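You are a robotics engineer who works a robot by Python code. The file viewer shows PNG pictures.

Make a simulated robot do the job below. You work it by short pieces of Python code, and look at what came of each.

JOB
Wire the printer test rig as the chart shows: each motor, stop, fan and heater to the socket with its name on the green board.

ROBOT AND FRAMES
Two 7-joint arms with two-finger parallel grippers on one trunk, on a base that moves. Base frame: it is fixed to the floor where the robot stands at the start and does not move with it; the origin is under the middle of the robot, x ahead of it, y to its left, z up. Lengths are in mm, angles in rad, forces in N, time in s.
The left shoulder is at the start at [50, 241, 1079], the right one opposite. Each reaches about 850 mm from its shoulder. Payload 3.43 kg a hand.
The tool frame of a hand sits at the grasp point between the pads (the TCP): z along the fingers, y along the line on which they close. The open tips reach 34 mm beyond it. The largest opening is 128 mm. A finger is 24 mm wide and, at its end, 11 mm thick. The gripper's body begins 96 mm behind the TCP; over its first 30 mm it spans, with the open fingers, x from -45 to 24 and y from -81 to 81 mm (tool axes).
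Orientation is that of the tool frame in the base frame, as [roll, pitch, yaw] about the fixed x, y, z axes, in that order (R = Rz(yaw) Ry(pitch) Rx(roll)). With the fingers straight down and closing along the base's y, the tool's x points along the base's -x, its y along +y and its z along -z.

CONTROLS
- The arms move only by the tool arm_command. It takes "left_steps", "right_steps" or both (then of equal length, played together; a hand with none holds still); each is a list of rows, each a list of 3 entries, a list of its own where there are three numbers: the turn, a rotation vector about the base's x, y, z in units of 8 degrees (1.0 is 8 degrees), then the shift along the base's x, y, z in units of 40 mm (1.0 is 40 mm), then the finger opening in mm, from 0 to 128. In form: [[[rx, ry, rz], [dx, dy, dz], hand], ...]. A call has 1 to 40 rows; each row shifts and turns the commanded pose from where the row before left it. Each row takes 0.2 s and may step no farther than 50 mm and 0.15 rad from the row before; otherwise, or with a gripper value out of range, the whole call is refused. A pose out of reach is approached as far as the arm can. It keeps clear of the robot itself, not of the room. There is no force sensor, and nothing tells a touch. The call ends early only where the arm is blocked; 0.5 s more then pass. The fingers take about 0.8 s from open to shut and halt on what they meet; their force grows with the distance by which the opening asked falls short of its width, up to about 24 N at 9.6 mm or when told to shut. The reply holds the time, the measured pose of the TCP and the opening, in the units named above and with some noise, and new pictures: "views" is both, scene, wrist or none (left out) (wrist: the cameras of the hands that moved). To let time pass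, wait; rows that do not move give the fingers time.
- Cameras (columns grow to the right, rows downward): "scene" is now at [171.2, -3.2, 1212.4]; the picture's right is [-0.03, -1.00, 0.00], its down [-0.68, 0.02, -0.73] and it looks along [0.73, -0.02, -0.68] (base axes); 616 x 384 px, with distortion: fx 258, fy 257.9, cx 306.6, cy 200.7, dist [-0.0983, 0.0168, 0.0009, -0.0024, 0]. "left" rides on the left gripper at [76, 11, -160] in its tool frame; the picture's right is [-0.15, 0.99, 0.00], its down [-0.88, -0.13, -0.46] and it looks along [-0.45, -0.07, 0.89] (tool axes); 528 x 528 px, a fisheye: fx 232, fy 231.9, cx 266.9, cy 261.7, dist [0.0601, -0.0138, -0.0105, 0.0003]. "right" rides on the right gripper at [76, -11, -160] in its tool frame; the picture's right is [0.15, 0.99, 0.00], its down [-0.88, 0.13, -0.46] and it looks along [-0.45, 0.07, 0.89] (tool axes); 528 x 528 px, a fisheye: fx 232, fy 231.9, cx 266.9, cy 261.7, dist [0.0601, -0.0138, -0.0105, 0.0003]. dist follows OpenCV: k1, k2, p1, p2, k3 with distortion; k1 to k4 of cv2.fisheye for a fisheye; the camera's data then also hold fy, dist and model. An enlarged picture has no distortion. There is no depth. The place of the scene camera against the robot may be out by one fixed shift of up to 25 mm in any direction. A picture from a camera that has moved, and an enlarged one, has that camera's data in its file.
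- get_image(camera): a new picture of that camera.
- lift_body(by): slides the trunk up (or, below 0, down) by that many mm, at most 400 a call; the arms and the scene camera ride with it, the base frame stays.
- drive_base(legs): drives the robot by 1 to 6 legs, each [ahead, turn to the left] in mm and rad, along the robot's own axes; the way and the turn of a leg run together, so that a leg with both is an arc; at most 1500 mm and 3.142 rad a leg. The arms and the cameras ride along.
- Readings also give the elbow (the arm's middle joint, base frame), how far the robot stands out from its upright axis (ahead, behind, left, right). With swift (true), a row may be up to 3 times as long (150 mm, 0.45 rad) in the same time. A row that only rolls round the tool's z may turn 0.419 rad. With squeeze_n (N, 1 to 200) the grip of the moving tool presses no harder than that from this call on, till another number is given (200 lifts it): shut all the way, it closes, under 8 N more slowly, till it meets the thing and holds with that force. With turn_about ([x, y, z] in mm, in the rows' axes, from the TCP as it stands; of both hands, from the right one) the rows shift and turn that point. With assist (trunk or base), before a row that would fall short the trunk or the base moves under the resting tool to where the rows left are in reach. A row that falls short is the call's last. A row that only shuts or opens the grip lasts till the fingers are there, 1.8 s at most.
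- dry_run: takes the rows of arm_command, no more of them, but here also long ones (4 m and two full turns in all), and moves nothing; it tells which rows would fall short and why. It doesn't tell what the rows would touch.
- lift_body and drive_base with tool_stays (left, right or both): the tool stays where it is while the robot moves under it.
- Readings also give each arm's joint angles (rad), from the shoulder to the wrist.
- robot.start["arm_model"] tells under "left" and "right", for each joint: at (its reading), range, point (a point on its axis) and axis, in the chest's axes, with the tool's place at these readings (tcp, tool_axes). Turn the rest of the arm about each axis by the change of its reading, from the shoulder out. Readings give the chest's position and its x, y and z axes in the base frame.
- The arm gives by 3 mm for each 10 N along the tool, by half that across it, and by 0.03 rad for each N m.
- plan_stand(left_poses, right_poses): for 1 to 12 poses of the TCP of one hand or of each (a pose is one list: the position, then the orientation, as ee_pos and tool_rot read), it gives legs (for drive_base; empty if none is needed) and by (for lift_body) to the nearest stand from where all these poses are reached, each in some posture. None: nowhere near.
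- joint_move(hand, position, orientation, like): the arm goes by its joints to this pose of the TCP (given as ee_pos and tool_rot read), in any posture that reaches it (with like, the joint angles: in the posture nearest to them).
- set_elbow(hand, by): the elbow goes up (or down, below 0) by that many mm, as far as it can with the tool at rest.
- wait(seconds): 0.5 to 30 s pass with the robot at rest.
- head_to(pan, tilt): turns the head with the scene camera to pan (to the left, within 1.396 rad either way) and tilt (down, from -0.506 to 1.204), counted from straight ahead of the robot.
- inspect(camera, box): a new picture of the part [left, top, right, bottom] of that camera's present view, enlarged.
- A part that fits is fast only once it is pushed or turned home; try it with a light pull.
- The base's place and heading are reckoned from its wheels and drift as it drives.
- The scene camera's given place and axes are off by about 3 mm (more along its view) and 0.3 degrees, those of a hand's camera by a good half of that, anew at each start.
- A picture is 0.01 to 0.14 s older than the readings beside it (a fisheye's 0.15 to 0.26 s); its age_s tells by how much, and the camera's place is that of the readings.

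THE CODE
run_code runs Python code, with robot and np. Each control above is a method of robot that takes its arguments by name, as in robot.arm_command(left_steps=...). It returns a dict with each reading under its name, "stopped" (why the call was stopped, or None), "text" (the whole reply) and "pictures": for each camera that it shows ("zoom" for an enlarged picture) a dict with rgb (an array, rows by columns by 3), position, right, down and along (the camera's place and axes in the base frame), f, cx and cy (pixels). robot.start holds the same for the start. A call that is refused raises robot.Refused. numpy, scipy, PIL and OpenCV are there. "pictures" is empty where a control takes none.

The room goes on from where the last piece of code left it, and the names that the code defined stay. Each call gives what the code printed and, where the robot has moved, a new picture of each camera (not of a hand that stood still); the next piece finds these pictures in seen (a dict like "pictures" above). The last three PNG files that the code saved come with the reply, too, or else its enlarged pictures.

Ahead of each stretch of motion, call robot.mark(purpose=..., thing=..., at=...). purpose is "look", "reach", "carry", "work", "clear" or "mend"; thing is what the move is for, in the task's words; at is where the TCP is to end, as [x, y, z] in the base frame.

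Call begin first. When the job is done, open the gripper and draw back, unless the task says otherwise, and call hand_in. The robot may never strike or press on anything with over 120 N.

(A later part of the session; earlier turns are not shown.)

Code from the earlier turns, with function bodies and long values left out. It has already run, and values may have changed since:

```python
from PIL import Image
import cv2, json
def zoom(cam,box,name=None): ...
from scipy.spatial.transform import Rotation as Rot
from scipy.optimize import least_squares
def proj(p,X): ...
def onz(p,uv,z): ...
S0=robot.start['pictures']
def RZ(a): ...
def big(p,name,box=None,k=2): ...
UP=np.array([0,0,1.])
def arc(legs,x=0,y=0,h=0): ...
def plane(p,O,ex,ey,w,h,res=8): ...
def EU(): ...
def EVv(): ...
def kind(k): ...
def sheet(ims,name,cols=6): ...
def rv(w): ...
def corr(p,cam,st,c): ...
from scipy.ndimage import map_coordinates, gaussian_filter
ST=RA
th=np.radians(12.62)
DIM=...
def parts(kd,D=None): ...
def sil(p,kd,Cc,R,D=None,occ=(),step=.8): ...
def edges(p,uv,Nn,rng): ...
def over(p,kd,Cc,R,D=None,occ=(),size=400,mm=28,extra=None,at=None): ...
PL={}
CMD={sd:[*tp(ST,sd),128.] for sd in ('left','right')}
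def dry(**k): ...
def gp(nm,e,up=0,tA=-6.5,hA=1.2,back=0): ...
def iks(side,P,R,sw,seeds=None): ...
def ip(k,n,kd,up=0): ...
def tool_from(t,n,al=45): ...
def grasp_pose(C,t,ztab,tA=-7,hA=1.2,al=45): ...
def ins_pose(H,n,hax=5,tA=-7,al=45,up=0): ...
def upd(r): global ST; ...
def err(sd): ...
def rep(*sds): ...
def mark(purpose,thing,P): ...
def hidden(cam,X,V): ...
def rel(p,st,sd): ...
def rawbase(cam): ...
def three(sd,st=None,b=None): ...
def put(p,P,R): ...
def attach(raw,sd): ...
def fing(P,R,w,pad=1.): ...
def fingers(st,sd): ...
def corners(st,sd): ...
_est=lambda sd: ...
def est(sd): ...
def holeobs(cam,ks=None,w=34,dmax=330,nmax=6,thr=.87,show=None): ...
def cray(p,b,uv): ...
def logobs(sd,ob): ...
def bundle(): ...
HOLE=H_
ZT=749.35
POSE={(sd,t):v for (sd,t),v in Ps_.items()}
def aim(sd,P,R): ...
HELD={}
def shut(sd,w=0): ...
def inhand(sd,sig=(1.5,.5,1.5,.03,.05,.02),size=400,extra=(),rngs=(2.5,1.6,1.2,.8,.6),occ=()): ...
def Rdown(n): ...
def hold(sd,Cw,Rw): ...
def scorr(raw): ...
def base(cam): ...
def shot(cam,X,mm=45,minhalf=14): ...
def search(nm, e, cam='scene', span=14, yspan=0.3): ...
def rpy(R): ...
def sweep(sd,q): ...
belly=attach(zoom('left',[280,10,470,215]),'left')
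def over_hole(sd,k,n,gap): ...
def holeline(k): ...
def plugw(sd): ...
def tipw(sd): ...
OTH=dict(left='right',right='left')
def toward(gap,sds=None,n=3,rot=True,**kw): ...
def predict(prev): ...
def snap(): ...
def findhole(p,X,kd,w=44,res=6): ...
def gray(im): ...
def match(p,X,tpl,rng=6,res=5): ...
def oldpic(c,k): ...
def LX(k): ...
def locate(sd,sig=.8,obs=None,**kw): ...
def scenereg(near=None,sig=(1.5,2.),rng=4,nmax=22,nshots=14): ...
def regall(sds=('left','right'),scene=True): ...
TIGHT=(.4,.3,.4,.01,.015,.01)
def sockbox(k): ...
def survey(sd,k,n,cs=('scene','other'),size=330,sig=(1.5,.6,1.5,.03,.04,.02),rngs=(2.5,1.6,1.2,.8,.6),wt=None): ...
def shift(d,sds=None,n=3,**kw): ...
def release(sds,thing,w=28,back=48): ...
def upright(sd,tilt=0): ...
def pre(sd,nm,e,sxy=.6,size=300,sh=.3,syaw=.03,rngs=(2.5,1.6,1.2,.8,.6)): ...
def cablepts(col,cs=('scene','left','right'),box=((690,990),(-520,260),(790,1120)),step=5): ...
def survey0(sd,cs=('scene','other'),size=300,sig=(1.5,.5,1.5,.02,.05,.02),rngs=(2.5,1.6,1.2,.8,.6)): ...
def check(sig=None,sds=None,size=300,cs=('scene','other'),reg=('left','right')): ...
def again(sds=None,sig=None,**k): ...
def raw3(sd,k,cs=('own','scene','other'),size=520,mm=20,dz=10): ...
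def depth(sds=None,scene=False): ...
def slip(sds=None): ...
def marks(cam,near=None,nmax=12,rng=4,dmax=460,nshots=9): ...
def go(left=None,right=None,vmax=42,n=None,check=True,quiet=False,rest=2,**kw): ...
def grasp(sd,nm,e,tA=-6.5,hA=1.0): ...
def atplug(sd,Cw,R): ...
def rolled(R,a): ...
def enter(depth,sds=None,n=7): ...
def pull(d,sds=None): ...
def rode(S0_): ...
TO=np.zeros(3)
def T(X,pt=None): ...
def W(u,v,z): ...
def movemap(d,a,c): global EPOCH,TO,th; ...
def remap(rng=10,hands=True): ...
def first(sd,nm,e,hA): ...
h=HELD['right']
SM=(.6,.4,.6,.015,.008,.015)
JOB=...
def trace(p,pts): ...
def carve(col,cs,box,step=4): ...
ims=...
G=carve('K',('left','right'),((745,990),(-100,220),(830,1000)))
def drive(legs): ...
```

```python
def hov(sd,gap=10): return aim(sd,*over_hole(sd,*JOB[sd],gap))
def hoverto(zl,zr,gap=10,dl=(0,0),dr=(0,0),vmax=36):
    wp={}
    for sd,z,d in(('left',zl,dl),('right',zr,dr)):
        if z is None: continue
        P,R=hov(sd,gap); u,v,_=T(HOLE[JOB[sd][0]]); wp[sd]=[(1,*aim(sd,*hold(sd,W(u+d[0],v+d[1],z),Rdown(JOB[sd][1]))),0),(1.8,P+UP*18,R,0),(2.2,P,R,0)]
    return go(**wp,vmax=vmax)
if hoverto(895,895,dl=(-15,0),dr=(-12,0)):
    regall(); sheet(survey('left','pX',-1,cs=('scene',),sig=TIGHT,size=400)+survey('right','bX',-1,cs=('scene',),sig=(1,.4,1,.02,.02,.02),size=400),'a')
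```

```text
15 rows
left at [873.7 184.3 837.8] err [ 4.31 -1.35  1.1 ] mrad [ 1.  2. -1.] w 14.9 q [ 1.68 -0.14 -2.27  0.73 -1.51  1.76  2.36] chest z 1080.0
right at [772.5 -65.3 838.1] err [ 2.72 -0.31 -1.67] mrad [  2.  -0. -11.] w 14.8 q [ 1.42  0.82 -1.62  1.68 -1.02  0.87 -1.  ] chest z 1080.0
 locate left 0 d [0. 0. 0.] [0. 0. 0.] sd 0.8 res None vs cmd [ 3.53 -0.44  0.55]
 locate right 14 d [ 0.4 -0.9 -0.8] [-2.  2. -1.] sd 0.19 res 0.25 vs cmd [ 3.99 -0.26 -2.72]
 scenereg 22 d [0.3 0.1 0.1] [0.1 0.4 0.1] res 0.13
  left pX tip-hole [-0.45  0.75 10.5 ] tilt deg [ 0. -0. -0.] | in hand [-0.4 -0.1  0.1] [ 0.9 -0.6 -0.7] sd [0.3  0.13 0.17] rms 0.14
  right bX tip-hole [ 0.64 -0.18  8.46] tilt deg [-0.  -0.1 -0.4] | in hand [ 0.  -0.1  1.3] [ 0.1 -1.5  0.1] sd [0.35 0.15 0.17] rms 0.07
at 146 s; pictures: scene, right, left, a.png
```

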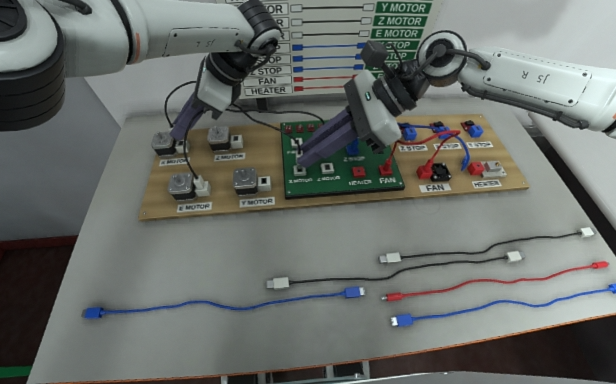

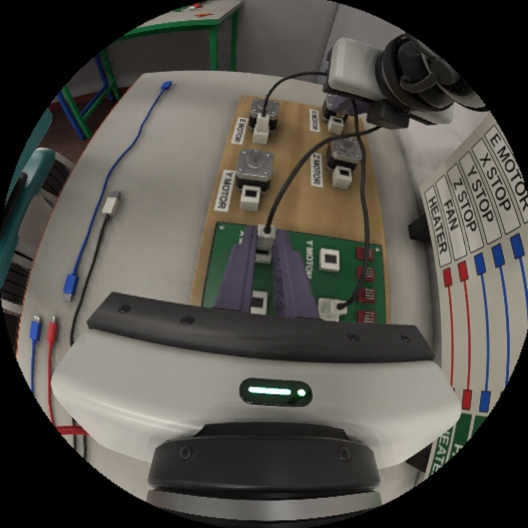

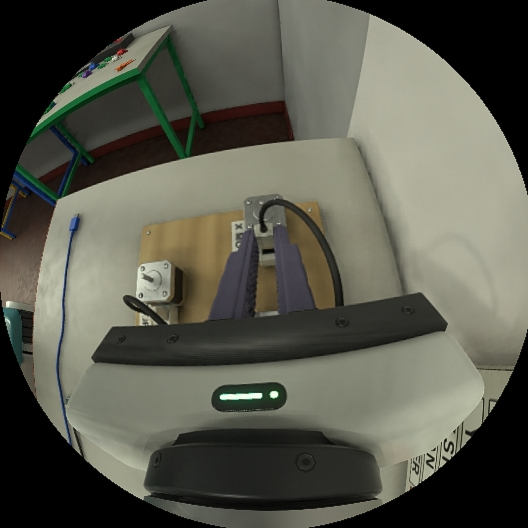

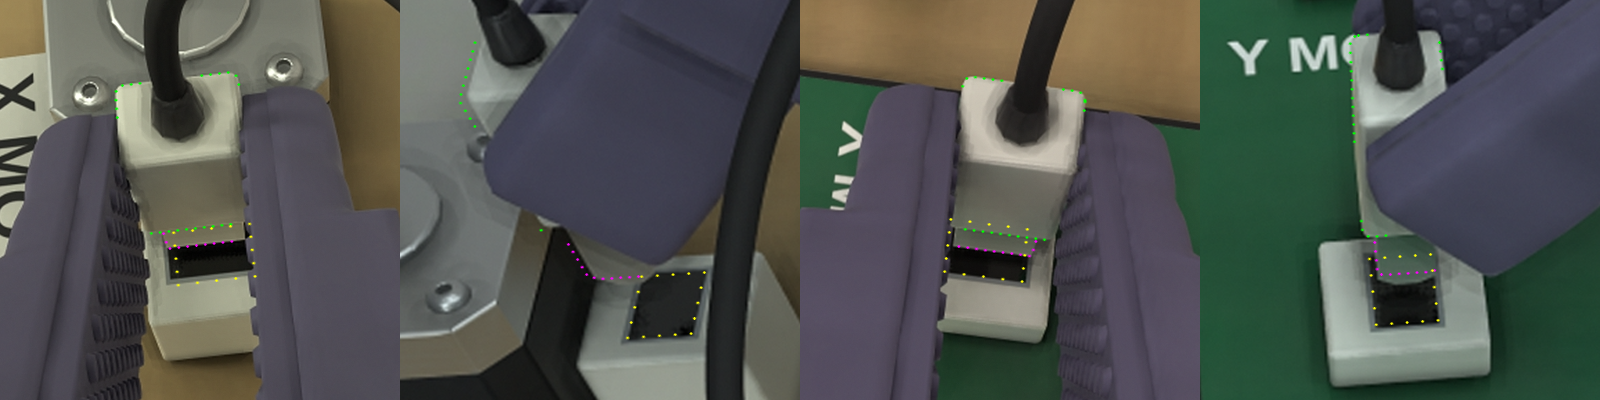

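```python
_proj=proj
def proj(p,X): return np.zeros((0,2)) if np.size(X)==0 else _proj(p,X)
HD=dict(W=[6.,4.4],B=[6.3,2.65],R=[3.05,3.05])
def holepts(k,hd=None):
    kd=kind(k); hu,hv=hd if hd is not None else HD[kd]
    if kd=='R': a=np.linspace(0,2*np.pi,28,endpoint=False); N=np.c_[np.cos(a),np.sin(a)]; Q=N*hu
    else:
        su=np.linspace(-.85,.85,14); sv=np.linspace(-.75,.75,9 if kd=='W' else 5)
        Q=np.array([(a*hu,b*hv) for a in su for b in(-1,1)]+[(a*hu,b*hv) for b in sv for a in(-1,1)]); N=np.array([(0,b) for a in su for b in(-1,1)]+[(a,0) for b in sv for a in(-1,1)],float)
    f=lambda A:A[:,:1]*EU()+A[:,1:]*EVv()
    return HOLE[k]+f(Q),f(N)
def holeedges(p,k,occ,rg,off=np.zeros(3)):
    X,N=holepts(k); ok=np.ones(len(X),bool)
    for V in occ:
        for s_ in(-rg*.7-.5,.6): ok&=~hidden(p['position'],X-off+N*s_,V)
    i=np.flatnonzero(ok)
    if len(i)==0: return i,np.zeros((0,2)),np.zeros((0,2)),1
    s_=np.arange(-rg-.6,rg+.61,.05); Q=(X[i]-off)[:,None]+N[i][:,None]*s_[None,:,None]; uv=proj(p,Q.reshape(-1,3)).reshape(len(i),-1,2)
    g=gaussian_filter(p['rgb'].astype(np.float32).mean(2),.8); pr=map_coordinates(g,[uv[...,1],uv[...,0]],order=1,mode='nearest'); E=[];good=[]
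    for r_,u_ in zip(pr,uv):
        lo=r_.min(); hi=r_.max(); thr=lo+min(.3*(hi-lo),22); j0=r_[:len(r_)*2//3].argmin(); j=j0+np.argmax(r_[j0:]>thr)
        good.append(lo<75 and hi-lo>20 and j>j0); E.append(u_[j])
    Tn=np.cross(UP,N[i]); tn=proj(p,X[i]+Tn).reshape(-1,2)-proj(p,X[i]).reshape(-1,2); tn/=np.linalg.norm(tn,axis=1)[:,None]; good=np.array(good)
    return i[good],np.array(E)[good],(tn[:,::-1]*[1,-1])[good],p['f']/((HOLE[k]-p['position'])@p['along'])
for k in('pY','bY','bXS','pYS','bH'):
    for c in('scene','right'):
        try:
            p=shot(c,HOLE[k],22); i,E,Nn,sc=holeedges(p,k,[],1.)
            o=least_squares(lambda x:((proj(p,holepts(k,x[2:])[0][i]+x[0]*EU()+x[1]*EVv())-E)*Nn).sum(1)/sc,[0,0,*HD[kind(k)]],loss='soft_l1',f_scale=.1); print(k,c,len(i),o.x.round(2),np.std(o.fun).round(2))
        except Exception as ex: print(k,c,'-')
Image.new('RGB',(8,8)).save('a.png')
```

```text
pY scene 46 [-0.01  0.03  6.33  4.36] 0.02
pY right 46 [ 0.08 -0.18  6.39  4.37] 0.01
bY scene 39 [-0.11  0.02  6.31  4.38] 0.29
bY right 46 [-0.2   0.05  6.4   4.4 ] 0.01
bXS scene 0 [0.   0.   6.3  2.65] nan
bXS right 0 [0.   0.   6.3  2.65] nan
pYS scene 38 [-0.31  0.05  6.37  2.65] 0.02
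pYS right 0 [0.   0.   6.3  2.65] nan
bH scene 28 [-0.07 -0.    3.14  3.05] 0.04
bH right 0 [0.   0.   3.05 3.05] nan
at 146 s; pictures: a.png
```

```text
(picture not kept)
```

```python
HD=dict(W=[6.38,4.38],B=[6.38,2.65],R=[3.12,3.12])
_parts=parts
def parts(kd,D=None):
    b,t,r=_parts(kd,D)
    if kd=='W': t=np.array([[x,a*(5.9-k),c*(4-k)] for x,k in((12,0),(22.6,0),(24.9,1.)) for a in(-1,1) for c in(-1,1)])
    return b,t,r
def survey(sd,k,n,cs=('scene',),size=380,sig=(.5,.3,.5,.012,.012,.012),sh=None,rngs=(2,1.4,1,.7,.6),wt=None):
    h=HELD[sd]; kd=h['kd']; P,R=est(sd); Cw,Rw=plugw(sd); oc=fingers(ST,'left')+fingers(ST,'right')+[sockbox(k)]
    sh=sh or (.3 if NOB.get((sd,ST['t']),0)>=6 else .9)
    vs=[shot({'other':OTH[sd],'own':sd}.get(c,c),Cw+Rw[:,0]*12,32) for c in ('own',)+tuple(cs)]
    pf=lambda x,p:(P+R@(h['C']+h['R']@x[:3])+(0 if p['cam']==sd else x[6:9]),R@h['R']@rv(x[3:6]))
    x=np.zeros(9); sg=np.array(list(sig)+[sh]*3)
    for rg in rngs:
        M=[]
        for p in vs:
            S_,sc=sil(p,kd,*pf(x,p),None,oc)
            for j,(a,b,f,Nn,X) in enumerate(S_):
                if len(a)>1: E,w=edges(p,proj(p,X),Nn,max(rg*sc,2.5)); M.append((p,j,a,b,f,Nn,E,w*(1 if j==0 else .6),sc))
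        Cc,Rr=pf(x,vs[0]); hi,hE,hN,hs=holeedges(vs[0],k,fingers(ST,sd)+[v@Rr.T+Cc for v in parts(kd)],rg*.8,x[6:9]); PS=parts(kd); HX=holepts(k)[0][hi]; kk=rg*.3
        rob=lambda d:np.sign(d)*kk*np.sqrt(np.log1p((d/kk)**2))
        def rs(x):
            e=[]
            for p,j,a,b,f,Nn,E,w,sc in M:
                Cc,Rr=pf(x,p); e.append(w*rob(((proj(p,(PS[j][a]*(1-f)+PS[j][b]*f)@Rr.T+Cc)-E)*Nn).sum(1)/sc)/.4)
            if len(hi): e.append(rob(((proj(vs[0],HX-x[6:9]).reshape(-1,2)-hE)*hN).sum(1)/hs)/.2)
            return np.concatenate(e+[x/sg])
        o=least_squares(rs,x,x_scale=sg,max_nfev=15); x=o.x
    ims=[over(p,kd,*pf(x,p),occ=oc,size=size,mm=25,extra=holepts(k)[0][::2]-(x[6:9] if p['cam']==sd else 0),at=(Cw+HOLE[k])/2+UP*3) for p in vs]
    h['C']=h['C']+h['R']@x[:3];h['R']=h['R']@rv(x[3:6]); POSE[sd,ST['t']]=(P+x[6:9],R); Cw,Rw=plugw(sd)
    print(' ',sd,k,'tip-hole',T(tipw(sd)-HOLE[k]).round(2),'tilt',np.degrees(T(Rot.from_matrix(Rw@Rdown(n).T).as_rotvec())).round(1),'| in hand',(h['R0'].T@(h['C']-h['C0'])).round(1),np.degrees(Rot.from_matrix(h['R0'].T@h['R']).as_rotvec()).round(1),'hand d',T(x[6:]).round(2),'hole pts',len(hi))
    return ims
NOB={}
_locate=locate
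def locate(sd,*a,**k):
    ob=_locate(sd,*a,**k); NOB[sd,ST['t']]=len(ob); return ob
NOB['right',ST['t']]=14
sheet(survey('left','pX',-1,cs=('scene','other'),size=320)+survey('right','bX',-1,size=320),'a',cols=5)
```

```text
left pX tip-hole [0.25 0.17 9.95] tilt [ 0.1 -0.1 -0.2] | in hand [-0.3 -0.   0.1] [ 1.1 -0.6 -0.7] hand d [ 0.66 -0.68 -0.5 ] hole pts 18
  right bX tip-hole [ 0.33 -0.14  8.77] tilt [ 0.1  0.2 -0.4] | in hand [-0.2 -0.2  1.4] [ 0.1 -1.3 -0.2] hand d [-0.12  0.09  0.09] hole pts 16
at 146 s; pictures: a.png
```

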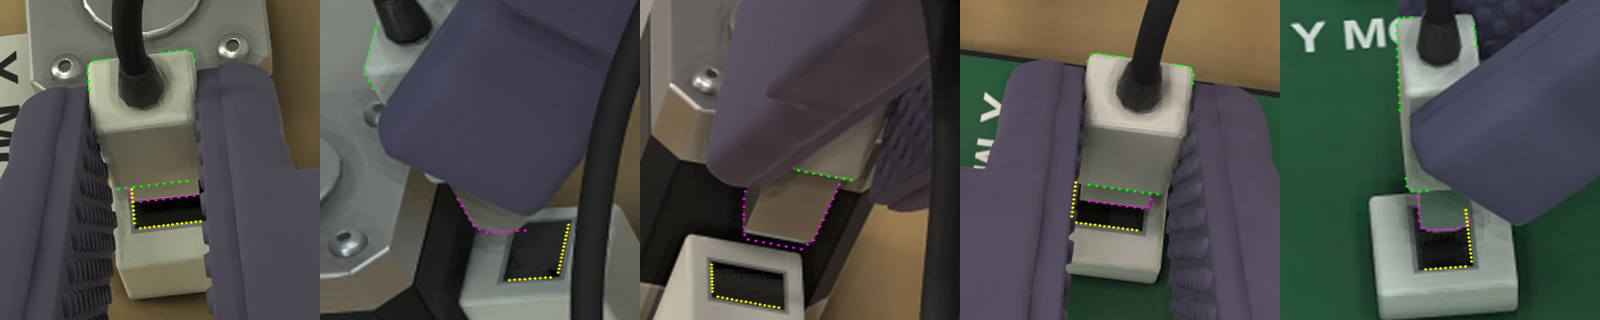

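```python
def seat(sds=None,over=5.5,d1=4.5):
    sds=list(sds or JOB); enter(d1,sds); depth(sds)
    dp={sd:HOLE[JOB[sd][0]][2]-tipw(sd)[2] for sd in sds}
    if min(dp.values())<1.6: print('NOT IN',dp); return False
    shift({sd:-UP*(DIM[HELD[sd]['kd']]['tl']-d1+over) for sd in sds},n=6,quiet=True); depth(sds); scenereg(np.mean([HOLE[JOB[sd][0]] for sd in sds],0)); slip(sds); return True
def show(sds=None,cs=('own','scene'),size=330): sheet(sum([raw3(sd,JOB[sd][0],cs=cs,size=size,dz=8) for sd in sds or JOB],[]),'a',cols=4 if len(cs)<3 else 3)
mark('work','X motor lead, plugs into the X MOTOR sockets',over_hole('left','pX',-1,-12)[0])
seat(); show(cs=('own','scene','other'),size=300)
```

```text
locate left 1 d [ 0.9 -1.3 -0.8] [-1. -0. -0.] sd 0.85 res 0.03 vs cmd [ 4.2  -1.54  1.32]
   left pX tip-hole [ 0.14 -0.01 -2.95] w 14.9
 locate right 13 d [ 0.3 -1.2 -0.8] [-2.  2. -2.] sd 0.18 res 0.29 vs cmd [ 3.72 -0.66 -0.23]
   right bX tip-hole [-0.19 -0.31 -2.  ] w 14.8
 locate left 1 d [ 1.3 -0.3 -0.4] [-0. -0. -0.] sd 0.73 res 0.02 vs cmd [ 3.64 -1.5   3.84]
   left pX tip-hole [ -0.32   0.46 -13.06] w 14.8
 locate right 12 d [ 0.6 -0.1 -0.2] [-3.  1. -1.] sd 0.18 res 0.28 vs cmd [ 4.04 -0.73  2.81]
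   right bX tip-hole [  0.24  -0.24 -11.77] w 14.8
 scenereg 23 d [0.3 0.2 0.1] [-0.1  0.3  0.4] res 0.14
   left rear-face fit [-0.27  0.    0.2 ] sd [0.47 0.13 0.26] depth 12.79
   right rear-face fit [ 0.32  0.02 -0.24] sd [0.22 0.14 0.09] depth 12.09
at 149 s; pictures: scene, right, left, a.png
```

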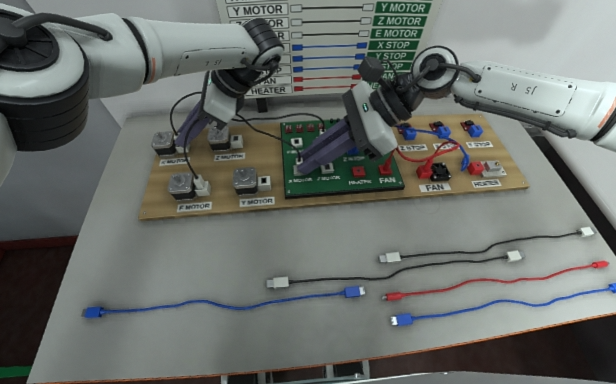

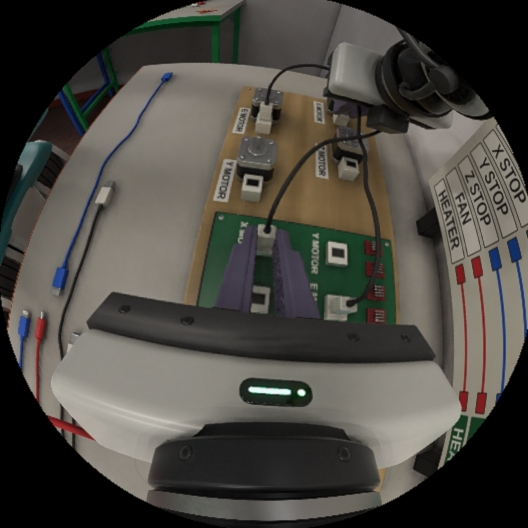

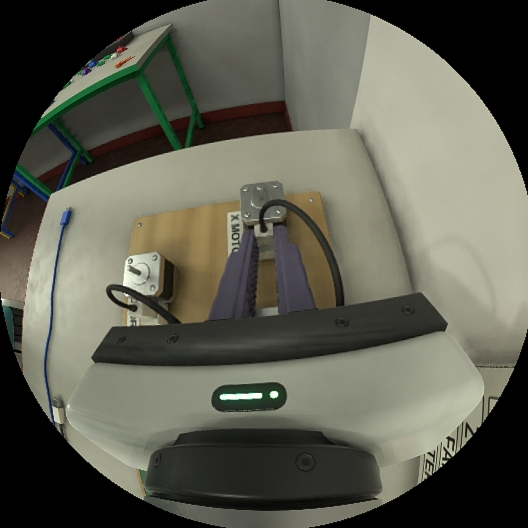

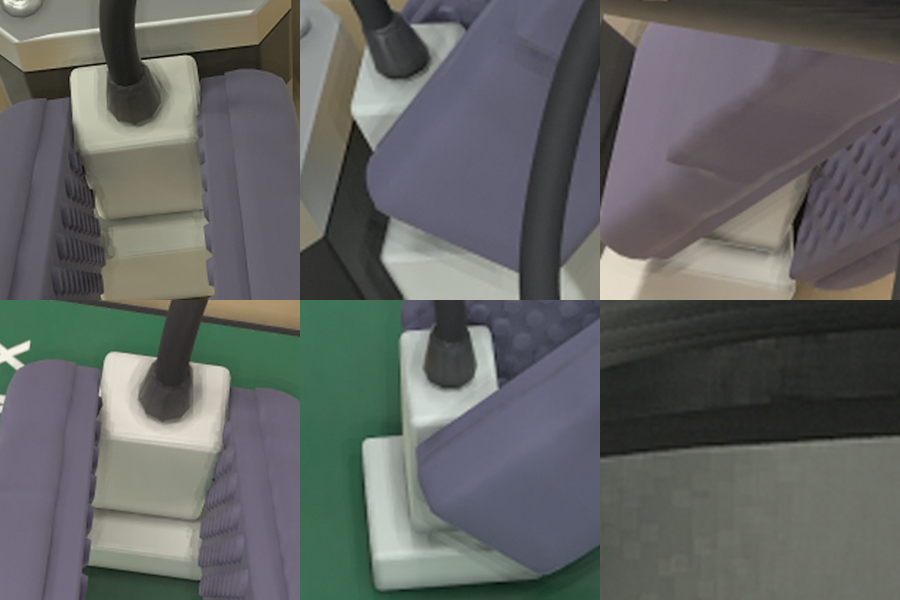

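```python
def pull(d,sds=None,thr=1.):
    sds=list(sds or JOB); z0={sd:tipw(sd)[2] for sd in sds}
    shift({sd:UP*d[sd] for sd in sds},n=3,quiet=True); depth(sds)
    dz={sd:round(float(tipw(sd)[2]-z0[sd]),2) for sd in sds}; print('moved',dz); return max(dz.values())<thr
ok=pull(dict(left=7,right=7.2)); show(cs=('own','other'),size=250)
if ok: release(['left','right'],'X motor lead',back=58)
```

```text
locate left 1 d [ 1.8 -0.8 -0.6] [-0. -0. -0.] sd 0.78 res 0.03 vs cmd [ 4.11 -1.58 -1.87]
   left pX tip-hole [ -0.09  -0.16 -12.11] w 14.8
 locate right 12 d [ 0.1  0.4 -1.4] [-2.  3. -2.] sd 0.18 res 0.18 vs cmd [ 4.13 -0.36 -4.04]
   right bX tip-hole [  0.15  -0.33 -11.69] w 14.8
moved {'left': 0.95, 'right': 0.08}
at 152 s; pictures: scene, right, left, a.png
```

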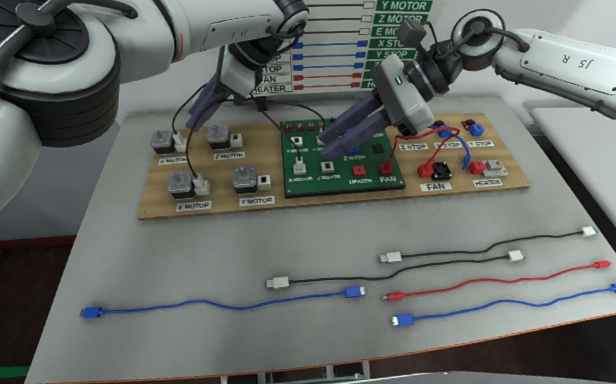

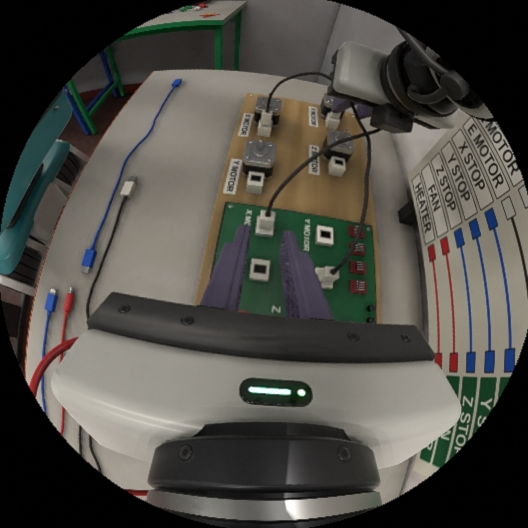

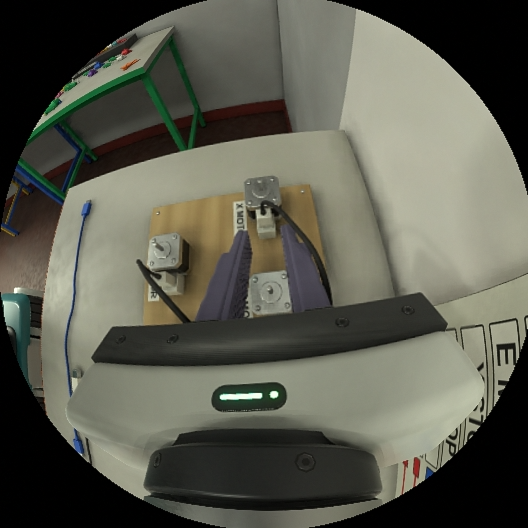

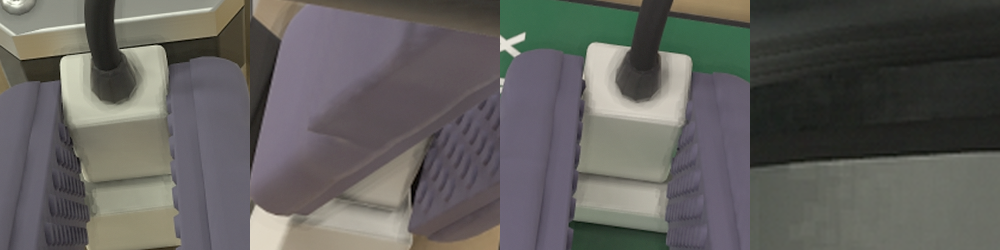

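```python
ims=[search('B1',0,span=8,yspan=.15),search('B1',1,span=8,yspan=.15)]
P,R,_=CMD['left']; Pr,Rr,_=CMD['right']; Pg,Rg=aim('left',*gp('B1',0,up=24,back=4))
mark('reach','Y stop lead (blue), left plug',gp('B1',0)[0])
ok=go(left=[(.5,W(850,125,955),R,28),(1.3,W(700,160,965),rolled(R,-.7),26),(2.1,W(600,240,900),rolled(R,-2.0),26),(2.8,Pg+UP*25,Rg,26),(3.1,Pg,Rg,26)],
      right=[(.5,W(760,-120,935),Rr,28),(1.4,W(630,-130,925),Rr,26),(2.6,W(560,-150,880),upright('right',0),26)])
if ok:
    locate('left',sig=1.); ims.append(pre('left','B1',0,sh=.6,sxy=.4))
sheet(ims,'a')
```

```text
B1 0 ['scene'] [537.47 317.44 753.85] yaw 89.7 zt 749.35 rms 0.11
B1 1 ['scene'] [ 536.71 -102.98  753.85] yaw -90.1 zt 749.35 rms 0.08
43 rows
left at [538.  288.9 807.8] err [ 5.24 -2.68  0.69] mrad [-2.  1.  2.] w 26.1 q [ 1.86  0.38 -2.29  2.42 -1.54  1.69  0.39] chest z 1076.6
right at [ 563.2 -150.9  880.8] err [ 3.17 -0.89  0.8 ] mrad [ 2. -3. -6.] w 25.9 q [ 1.83  0.84 -1.66  2.47 -1.38  1.5   0.04] chest z 1076.6
 locate left 0 d [0. 0. 0.] [0. 0. 0.] sd 1.0 res None vs cmd [ 4.38 -1.72  0.19]
 pre B1 0 plug d [0.08 0.17] yaw d 0.1 hand d [-0.18 -0.39 -0.48] rms 0.11
at 162 s; pictures: scene, right, left, a.png
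```

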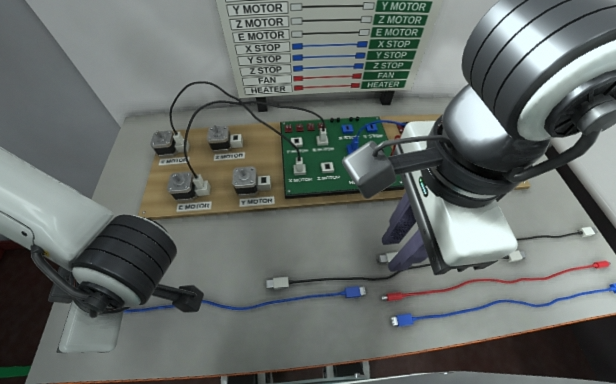

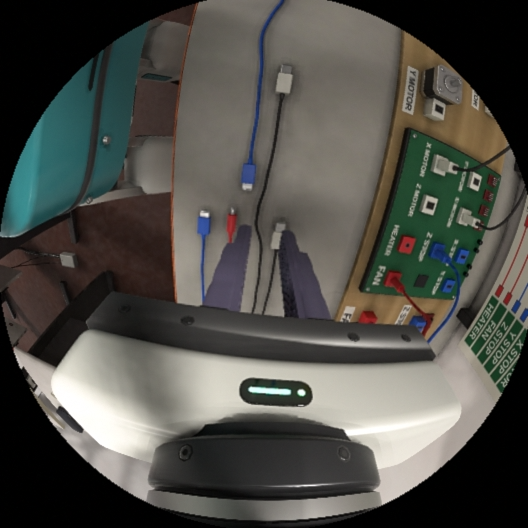

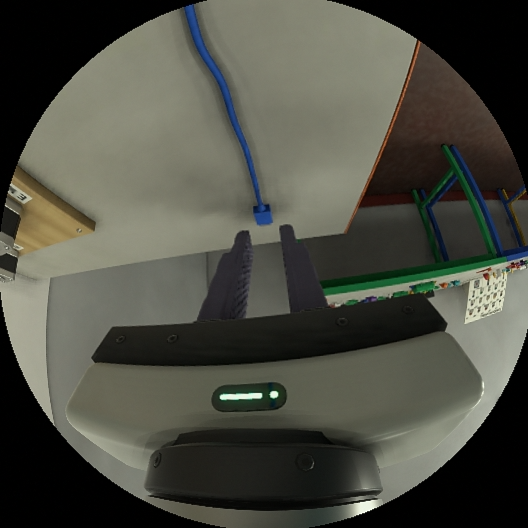

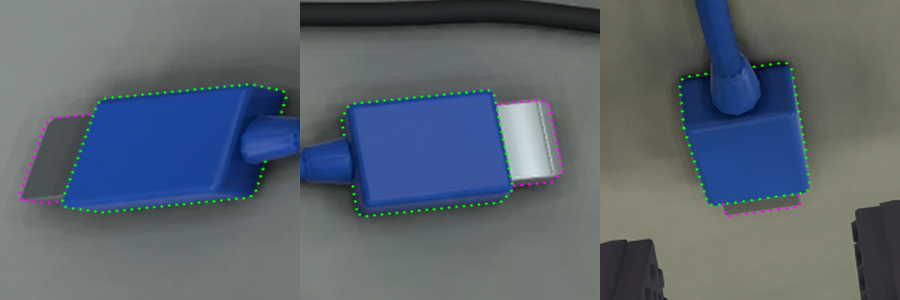

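```python
ims=[]
def second(sd,nm,e):
    locate(sd,sig=1.); return [search(nm,e,sd,span=12,yspan=.3),pre(sd,nm,e,sxy=3)]
if grasp('left','B1',0,hA=.9):
    ims+=inhand('left',size=300,sig=SM,rngs=(1.6,1.2,.8,.6))
    P,R=CMD['left'][:2]; L1=hold('left',W(580,245,815),Rdown(1)); Pr,Rr=aim('right',*gp('B1',1,up=24,back=4)); Pw,Rw,_=CMD['right']
    mark('reach','Y stop lead (blue), right plug',gp('B1',1)[0])
    ok=go(left=[(.3,P+UP*26-EVv()*12+EU()*10,R,0),(.9,*atplug('left',W(585,275,798),rv(-EU()*.7)@R),0),(1.6,*L1,0)],right=[(.8,Pw,Rw,26),(1.7,Pr+UP*35-EVv()*15+EU()*10,Rr,26),(2.1,Pr,Rr,26)])
    if ok: ims+=second('right','B1',1)
sheet(ims,'a')
```

```text
grasp left B1 w 14.8 err [ 4.7 -1.5 -1. ]
 inhand left step [ 0.07 -0.15  0.12] [-0.1  0.3 -0. ] total [ 0.07 -0.15  0.12] [-0.1  0.3 -0. ] sd [0.53 0.18 0.25] [0.7 0.3 0.7] rms 0.11
23 rows
left at [583.8 273.2 836.8] err [ 3.89 -0.45 -0.5 ] mrad [-2. -5.  2.] w 14.8 q [ 1.89  1.75 -2.12  2.19 -0.99  1.12 -1.34] chest z 1076.1
right at [535.9 -78.8 807.4] err [ 3.08 -1.83  0.01] mrad [ 2. -5. -1.] w 25.9 q [ 1.81 -0.24 -2.05  1.89 -1.17  1.71  0.4 ] chest z 1076.1
 locate right 12 d [0.4 0.5 0.2] [-5.  0. -3.] sd 0.2 res 0.17 vs cmd [ 3.46 -0.71 -0.43]
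B1 1 ['right'] [ 538.69 -103.05  753.85] yaw -98.3 zt 749.35 rms 0.11
 pre B1 1 plug d [ 0.04 -0.06] yaw d 0.1 hand d [-0.    0.    0.05] rms 0.1
at 168 s; pictures: scene, right, left, a.png
```

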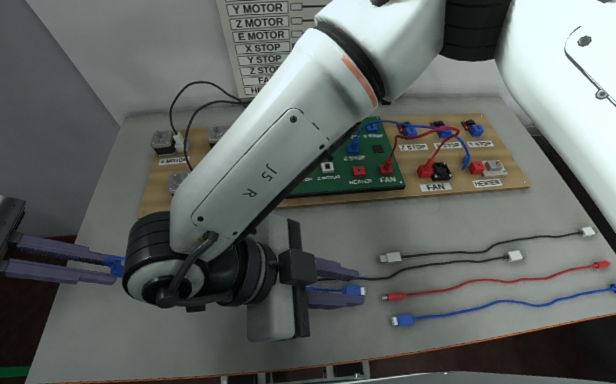

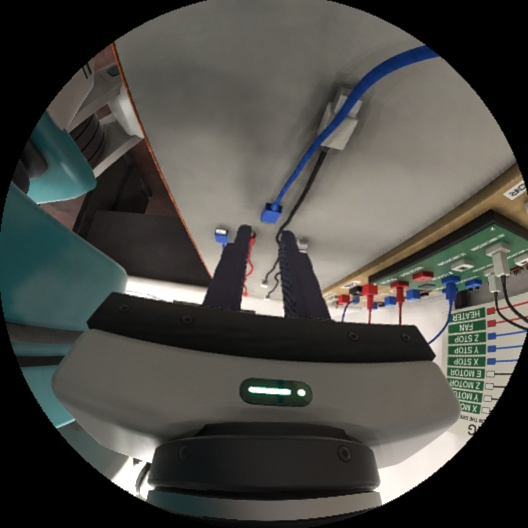

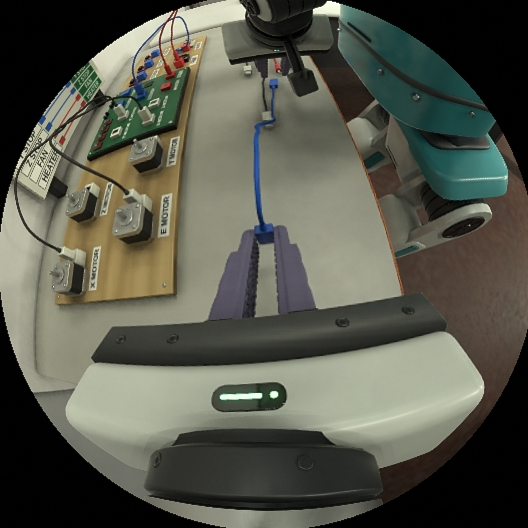

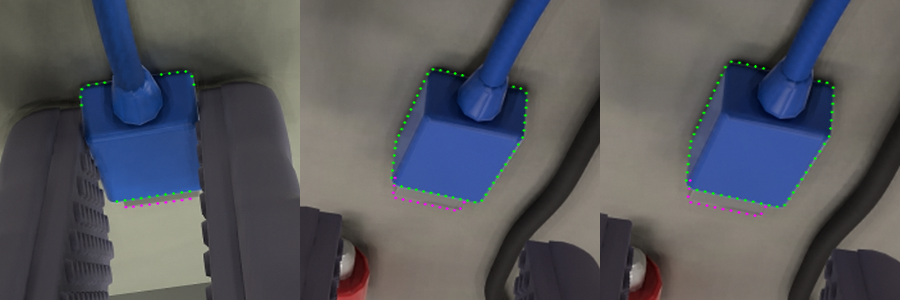

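```python
def footprint(cam,nm,e,w,size=110):
    Cc,yw=PL[nm,e]; p=shot(cam,Cc,size*.6); O=np.r_[Cc[:2],ZT+1.8]; res=5; im,G=plane(p,O,-EVv(),-EU(),size,size*.7,res); P,R=gp(nm,e)
    for s_ in(-1,1):
        Q=np.array([[12,s_*w/2,34],[12,s_*(w/2+11.5),34],[7,s_*(w/2+11.5),34],[7,s_*w/2,34],[12,s_*w/2,29],[12,s_*(w/2+11.5),29]])@R.T+P
        q=((Q-G[0,0])@np.array([-EVv(),-EU()]).T*res).astype(np.int32); cv2.polylines(im,[cv2.convexHull(q)],True,(255,255,0),1)
    return im
sheet([footprint('right','B1',1,23)],'a')
```

```text
at 168 s; pictures: a.png
```

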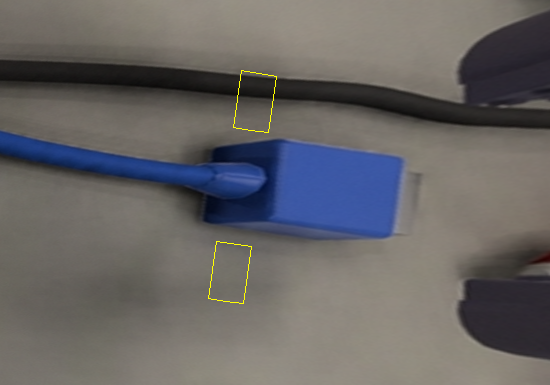

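```python
def grasp(sd,nm,e,tA=-6.5,hA=1.0,g=None):
    P,R=gp(nm,e,tA=tA,hA=hA); Pc,Rc_=aim(sd,P,R); g=g or CMD[sd][2]
    big_=Rot.from_matrix(Rc_@CMD[sd][1].T).magnitude()>.05 or g!=CMD[sd][2]
    if not go(**{sd:[(1,Pc+UP*(12 if big_ else 7),Rc_,g),(1.9,Pc,Rc_,g)]},n=7 if big_ else 4,quiet=True,rest=0): return False
    shut(sd); Cc,yw=PL[nm,e]; w=ST[sd+'_gripper_width']; print(' grasp',sd,nm,'w',w,'err',err(sd)[0].round(1))
    HELD[sd]=dict(kd=nm[0],C=R.T@(Cc-P),R=R.T@RZ(yw)); HELD[sd]['C0']=HELD[sd]['C'].copy();HELD[sd]['R0']=HELD[sd]['R'].copy()
    return abs(w-(DIM[nm[0]]['W']-1))<1.6
ims=[]
if grasp('right','B1',1,hA=.9,g=20.5):
    ims+=inhand('right',size=300,sig=SM,rngs=(1.6,1.2,.8,.6))
    JOB=dict(left=('bYS',1),right=('pYS',-1))
    P,R=CMD['right'][:2]; Pl,Rl,_=CMD['left']
    mark('carry','Y stop lead (blue)',over_hole('right','pYS',-1,10)[0])
    ok=go(right=[(.3,P+UP*28+EVv()*10+EU()*6,R,0),(1.2,*atplug('right',W(585,-130,850),rv(EU()*.75)@R),0),(2.1,*hold('right',W(610,-205,940),Rdown(-1)),0)],
          left=[(.3,Pl,Rl,0),(1.2,*hold('left',W(595,170,860),Rdown(1)),0),(2.1,*hold('left',W(610,40,940),Rdown(1)),0)])
sheet(ims,'a')
print('desk foot',onz(corr(S0['right'],'right',robot.start,np.zeros(6)),(143,62),20)@RZ(th))
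```

```text
grasp right B1 w 15.0 err [ 5.3 -0.7  1.9]
 inhand right step [-0.24 -0.26 -0.96] [-0.   0.2  0.2] total [-0.24 -0.26 -0.96] [-0.   0.2  0.2] sd [0.53 0.19 0.26] [0.7 0.4 0.8] rms 0.12
18 rows
left at [612.1  68.  961.3] err [ 2.21 -0.68 -1.  ] mrad [-2. -5.  2.] w 14.8 q [ 2.09  1.06 -1.94  2.35 -0.98  0.74 -0.51] chest z 1079.3
right at [ 614.3 -233.8  961.2] err [ 4.    1.04 -0.75] mrad [-0.  3. -7.] w 15.0 q [ 1.88  1.59 -1.69  2.15 -0.81  1.3  -1.03] chest z 1079.3
desk foot [-288.42 -809.64   20.  ]
at 175 s; pictures: scene, right, left, a.png
```

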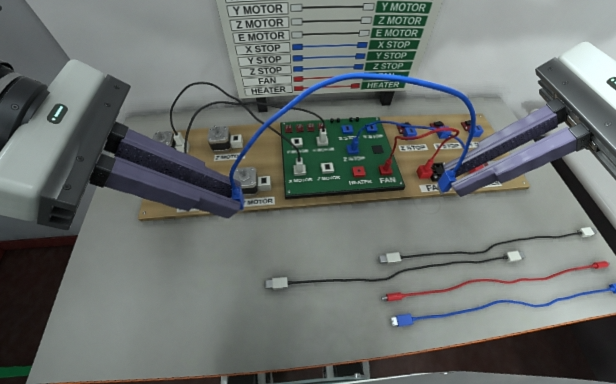

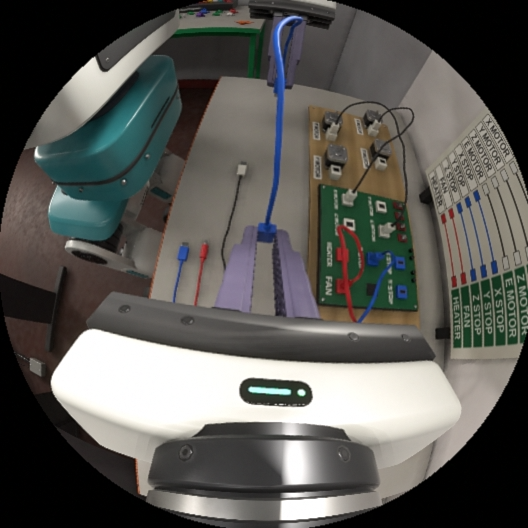

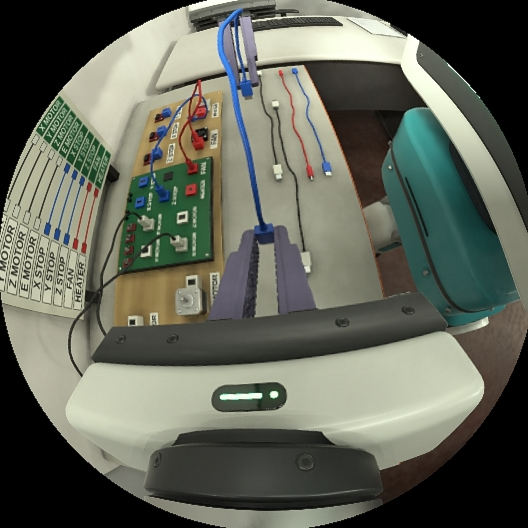

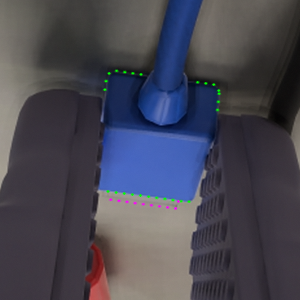

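```python
def floorview(p,z=0,u0=50,v0=-350,w=1700,h=1500,res=.4):
    O=W(u0,v0,z); im,G=plane(p,O,-EVv(),-EU(),w,h,res); d=G-p['position']; im[(d@p['along'])/np.linalg.norm(d,axis=2)<.1]=0
    im=(255*(im/255.)**.6).astype(np.uint8)
    for u in range(-600,801,200): y=int((u0+h/2-u)*res); cv2.line(im,(0,y),(8,y),(255,255,0)); cv2.putText(im,str(u),(10,y+4),0,.35,(255,255,0))
    for v in range(-1200,501,200): x=int((v0+w/2-v)*res); cv2.line(im,(x,0),(x,8),(255,255,0)); cv2.putText(im,str(v),(x-12,20),0,.35,(255,255,0))
    return im
sheet([floorview(base('right')),floorview(S0['right'])],'a')
big(zoom('right',[0,200,170,440]),'b',k=1)
```

```text
at 175 s; pictures: a.png, b.png
```

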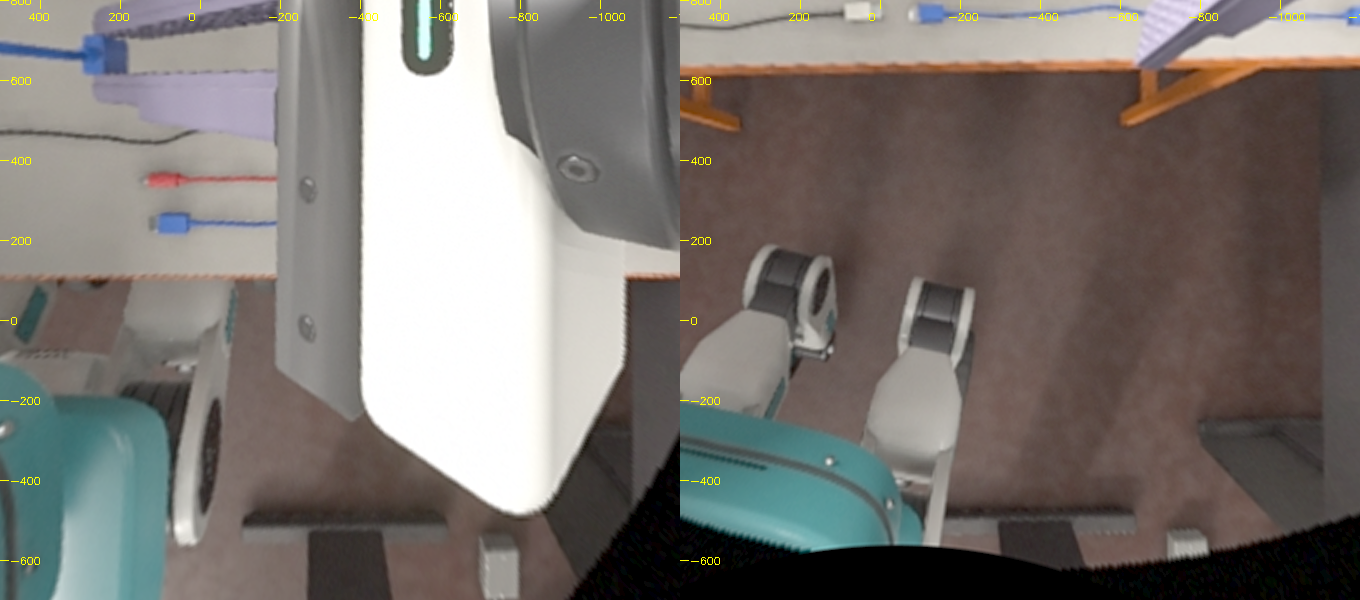

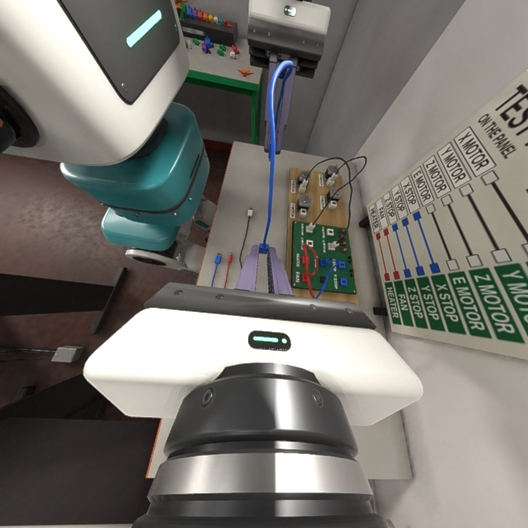

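```python
for z in(720,760,1000): print('rear desk corner',onz(belly,(73,62),z)@RZ(th) if z<900 else '')
print('white desk edge',[ (onz(base('left'),uv,750)@RZ(th)).round() for uv in[(150,92),(230,63),(400,62)]])
x,y,h=ST['robot x, y, heading']; u0,v0=T([x,y,0],True)[:2]; h0=h-th
def legs_of(x): return [[-120,1.0],[x[0],0],[0,-1.0-h0],[x[1],0]]
o=least_squares(lambda x:arc(legs_of(x),u0,v0,h0)[:2]-[292,-232],[-200,200]); legs=[[round(float(a),1),round(float(b),3)] for a,b in legs_of(o.x)]; print(legs,ST['stands out'])
for i in range(1,5): print(arc(legs[:i],u0,v0,h0).round(2))
Image.new('RGB',(8,8)).save('a.png')
```

```text
rear desk corner [-398.81 -787.65  720.  ]
rear desk corner [-275.88 -681.57  760.  ]
rear desk corner 
white desk edge [array([ 982., -692.,  750.]), array([ 681., -744.,  750.]), array([  55., -699.,  750.])]
[[-120.0, 1.0], [-220.4, 0.0], [0.0, -0.996], [222.6, 0.0]] [389.0, 280.0, 566.0, 612.0]
[189.31 -47.07   1.  ]
[  69.41 -232.01    1.  ]
[  69.41 -232.01   -0.  ]
[ 292.01 -232.1    -0.  ]
at 175 s; pictures: a.png
```

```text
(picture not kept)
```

```python
S_=ST; r=robot.drive_base(legs=legs[:3]); upd(r); rode(S_); upd(robot.wait(seconds=.5)); print(r['robot x, y, heading'],r['stopped'])
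remap(rng=14,hands=False); Image.new('RGB',(8,8)).save('a.png')
```

```text
[114.6, -210.4, 0.235] None
 remap 25 [-6.6   4.87  3.83] res 0.12
 remap 25 [-0.04 -0.05 -0.52] res 0.1
 scenereg 23 d [-0.8 -0.5  0.5] [ 0.3 -0.1  0.3] res 0.16
 base at [  69.9 -234. ] heading 0.59
at 182 s; pictures: scene, right, left, a.png
```

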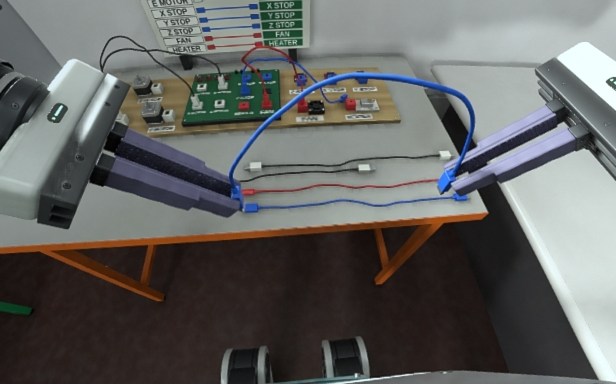

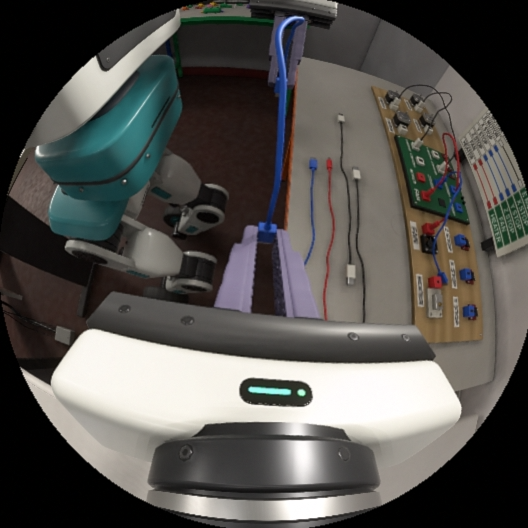

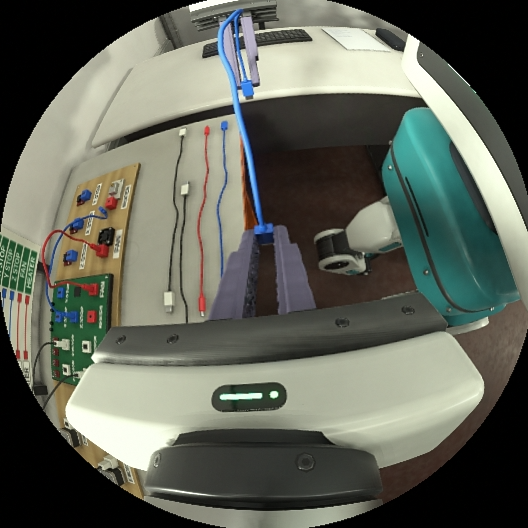

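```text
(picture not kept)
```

```python
drive([[224,-0.008]]); remap()
p=shot('scene',W(820,-300,850),110); big(p,'a',k=1.6)
sheet([shot('left',W(820,-290,850),150)['rgb'],shot('right',W(820,-290,850),150)['rgb']],'b')
```

```text
[114.6, -210.4, 0.235] -> [333.2, -157.9, 0.221]
 remap 16 [-0.75  0.65  0.62] res 0.15
 locate left 11 d [-0.4  0.9  0.5] [-0.  1.  0.] sd 0.33 res 0.12 vs cmd [ 3.67 -0.37 -0.94]
 locate right 11 d [-1.1 -1.5  0.4] [-1. -0.  1.] sd 0.33 res 0.2 vs cmd [ 5.51 -2.14 -1.26]
 scenereg 12 d [0.2 0.  0.3] [ 0.5 -0.2 -0. ] res 0.17
 base at [ 294.7 -232.3] heading -0.25
at 185 s; pictures: scene, right, left, a.png, b.png
```

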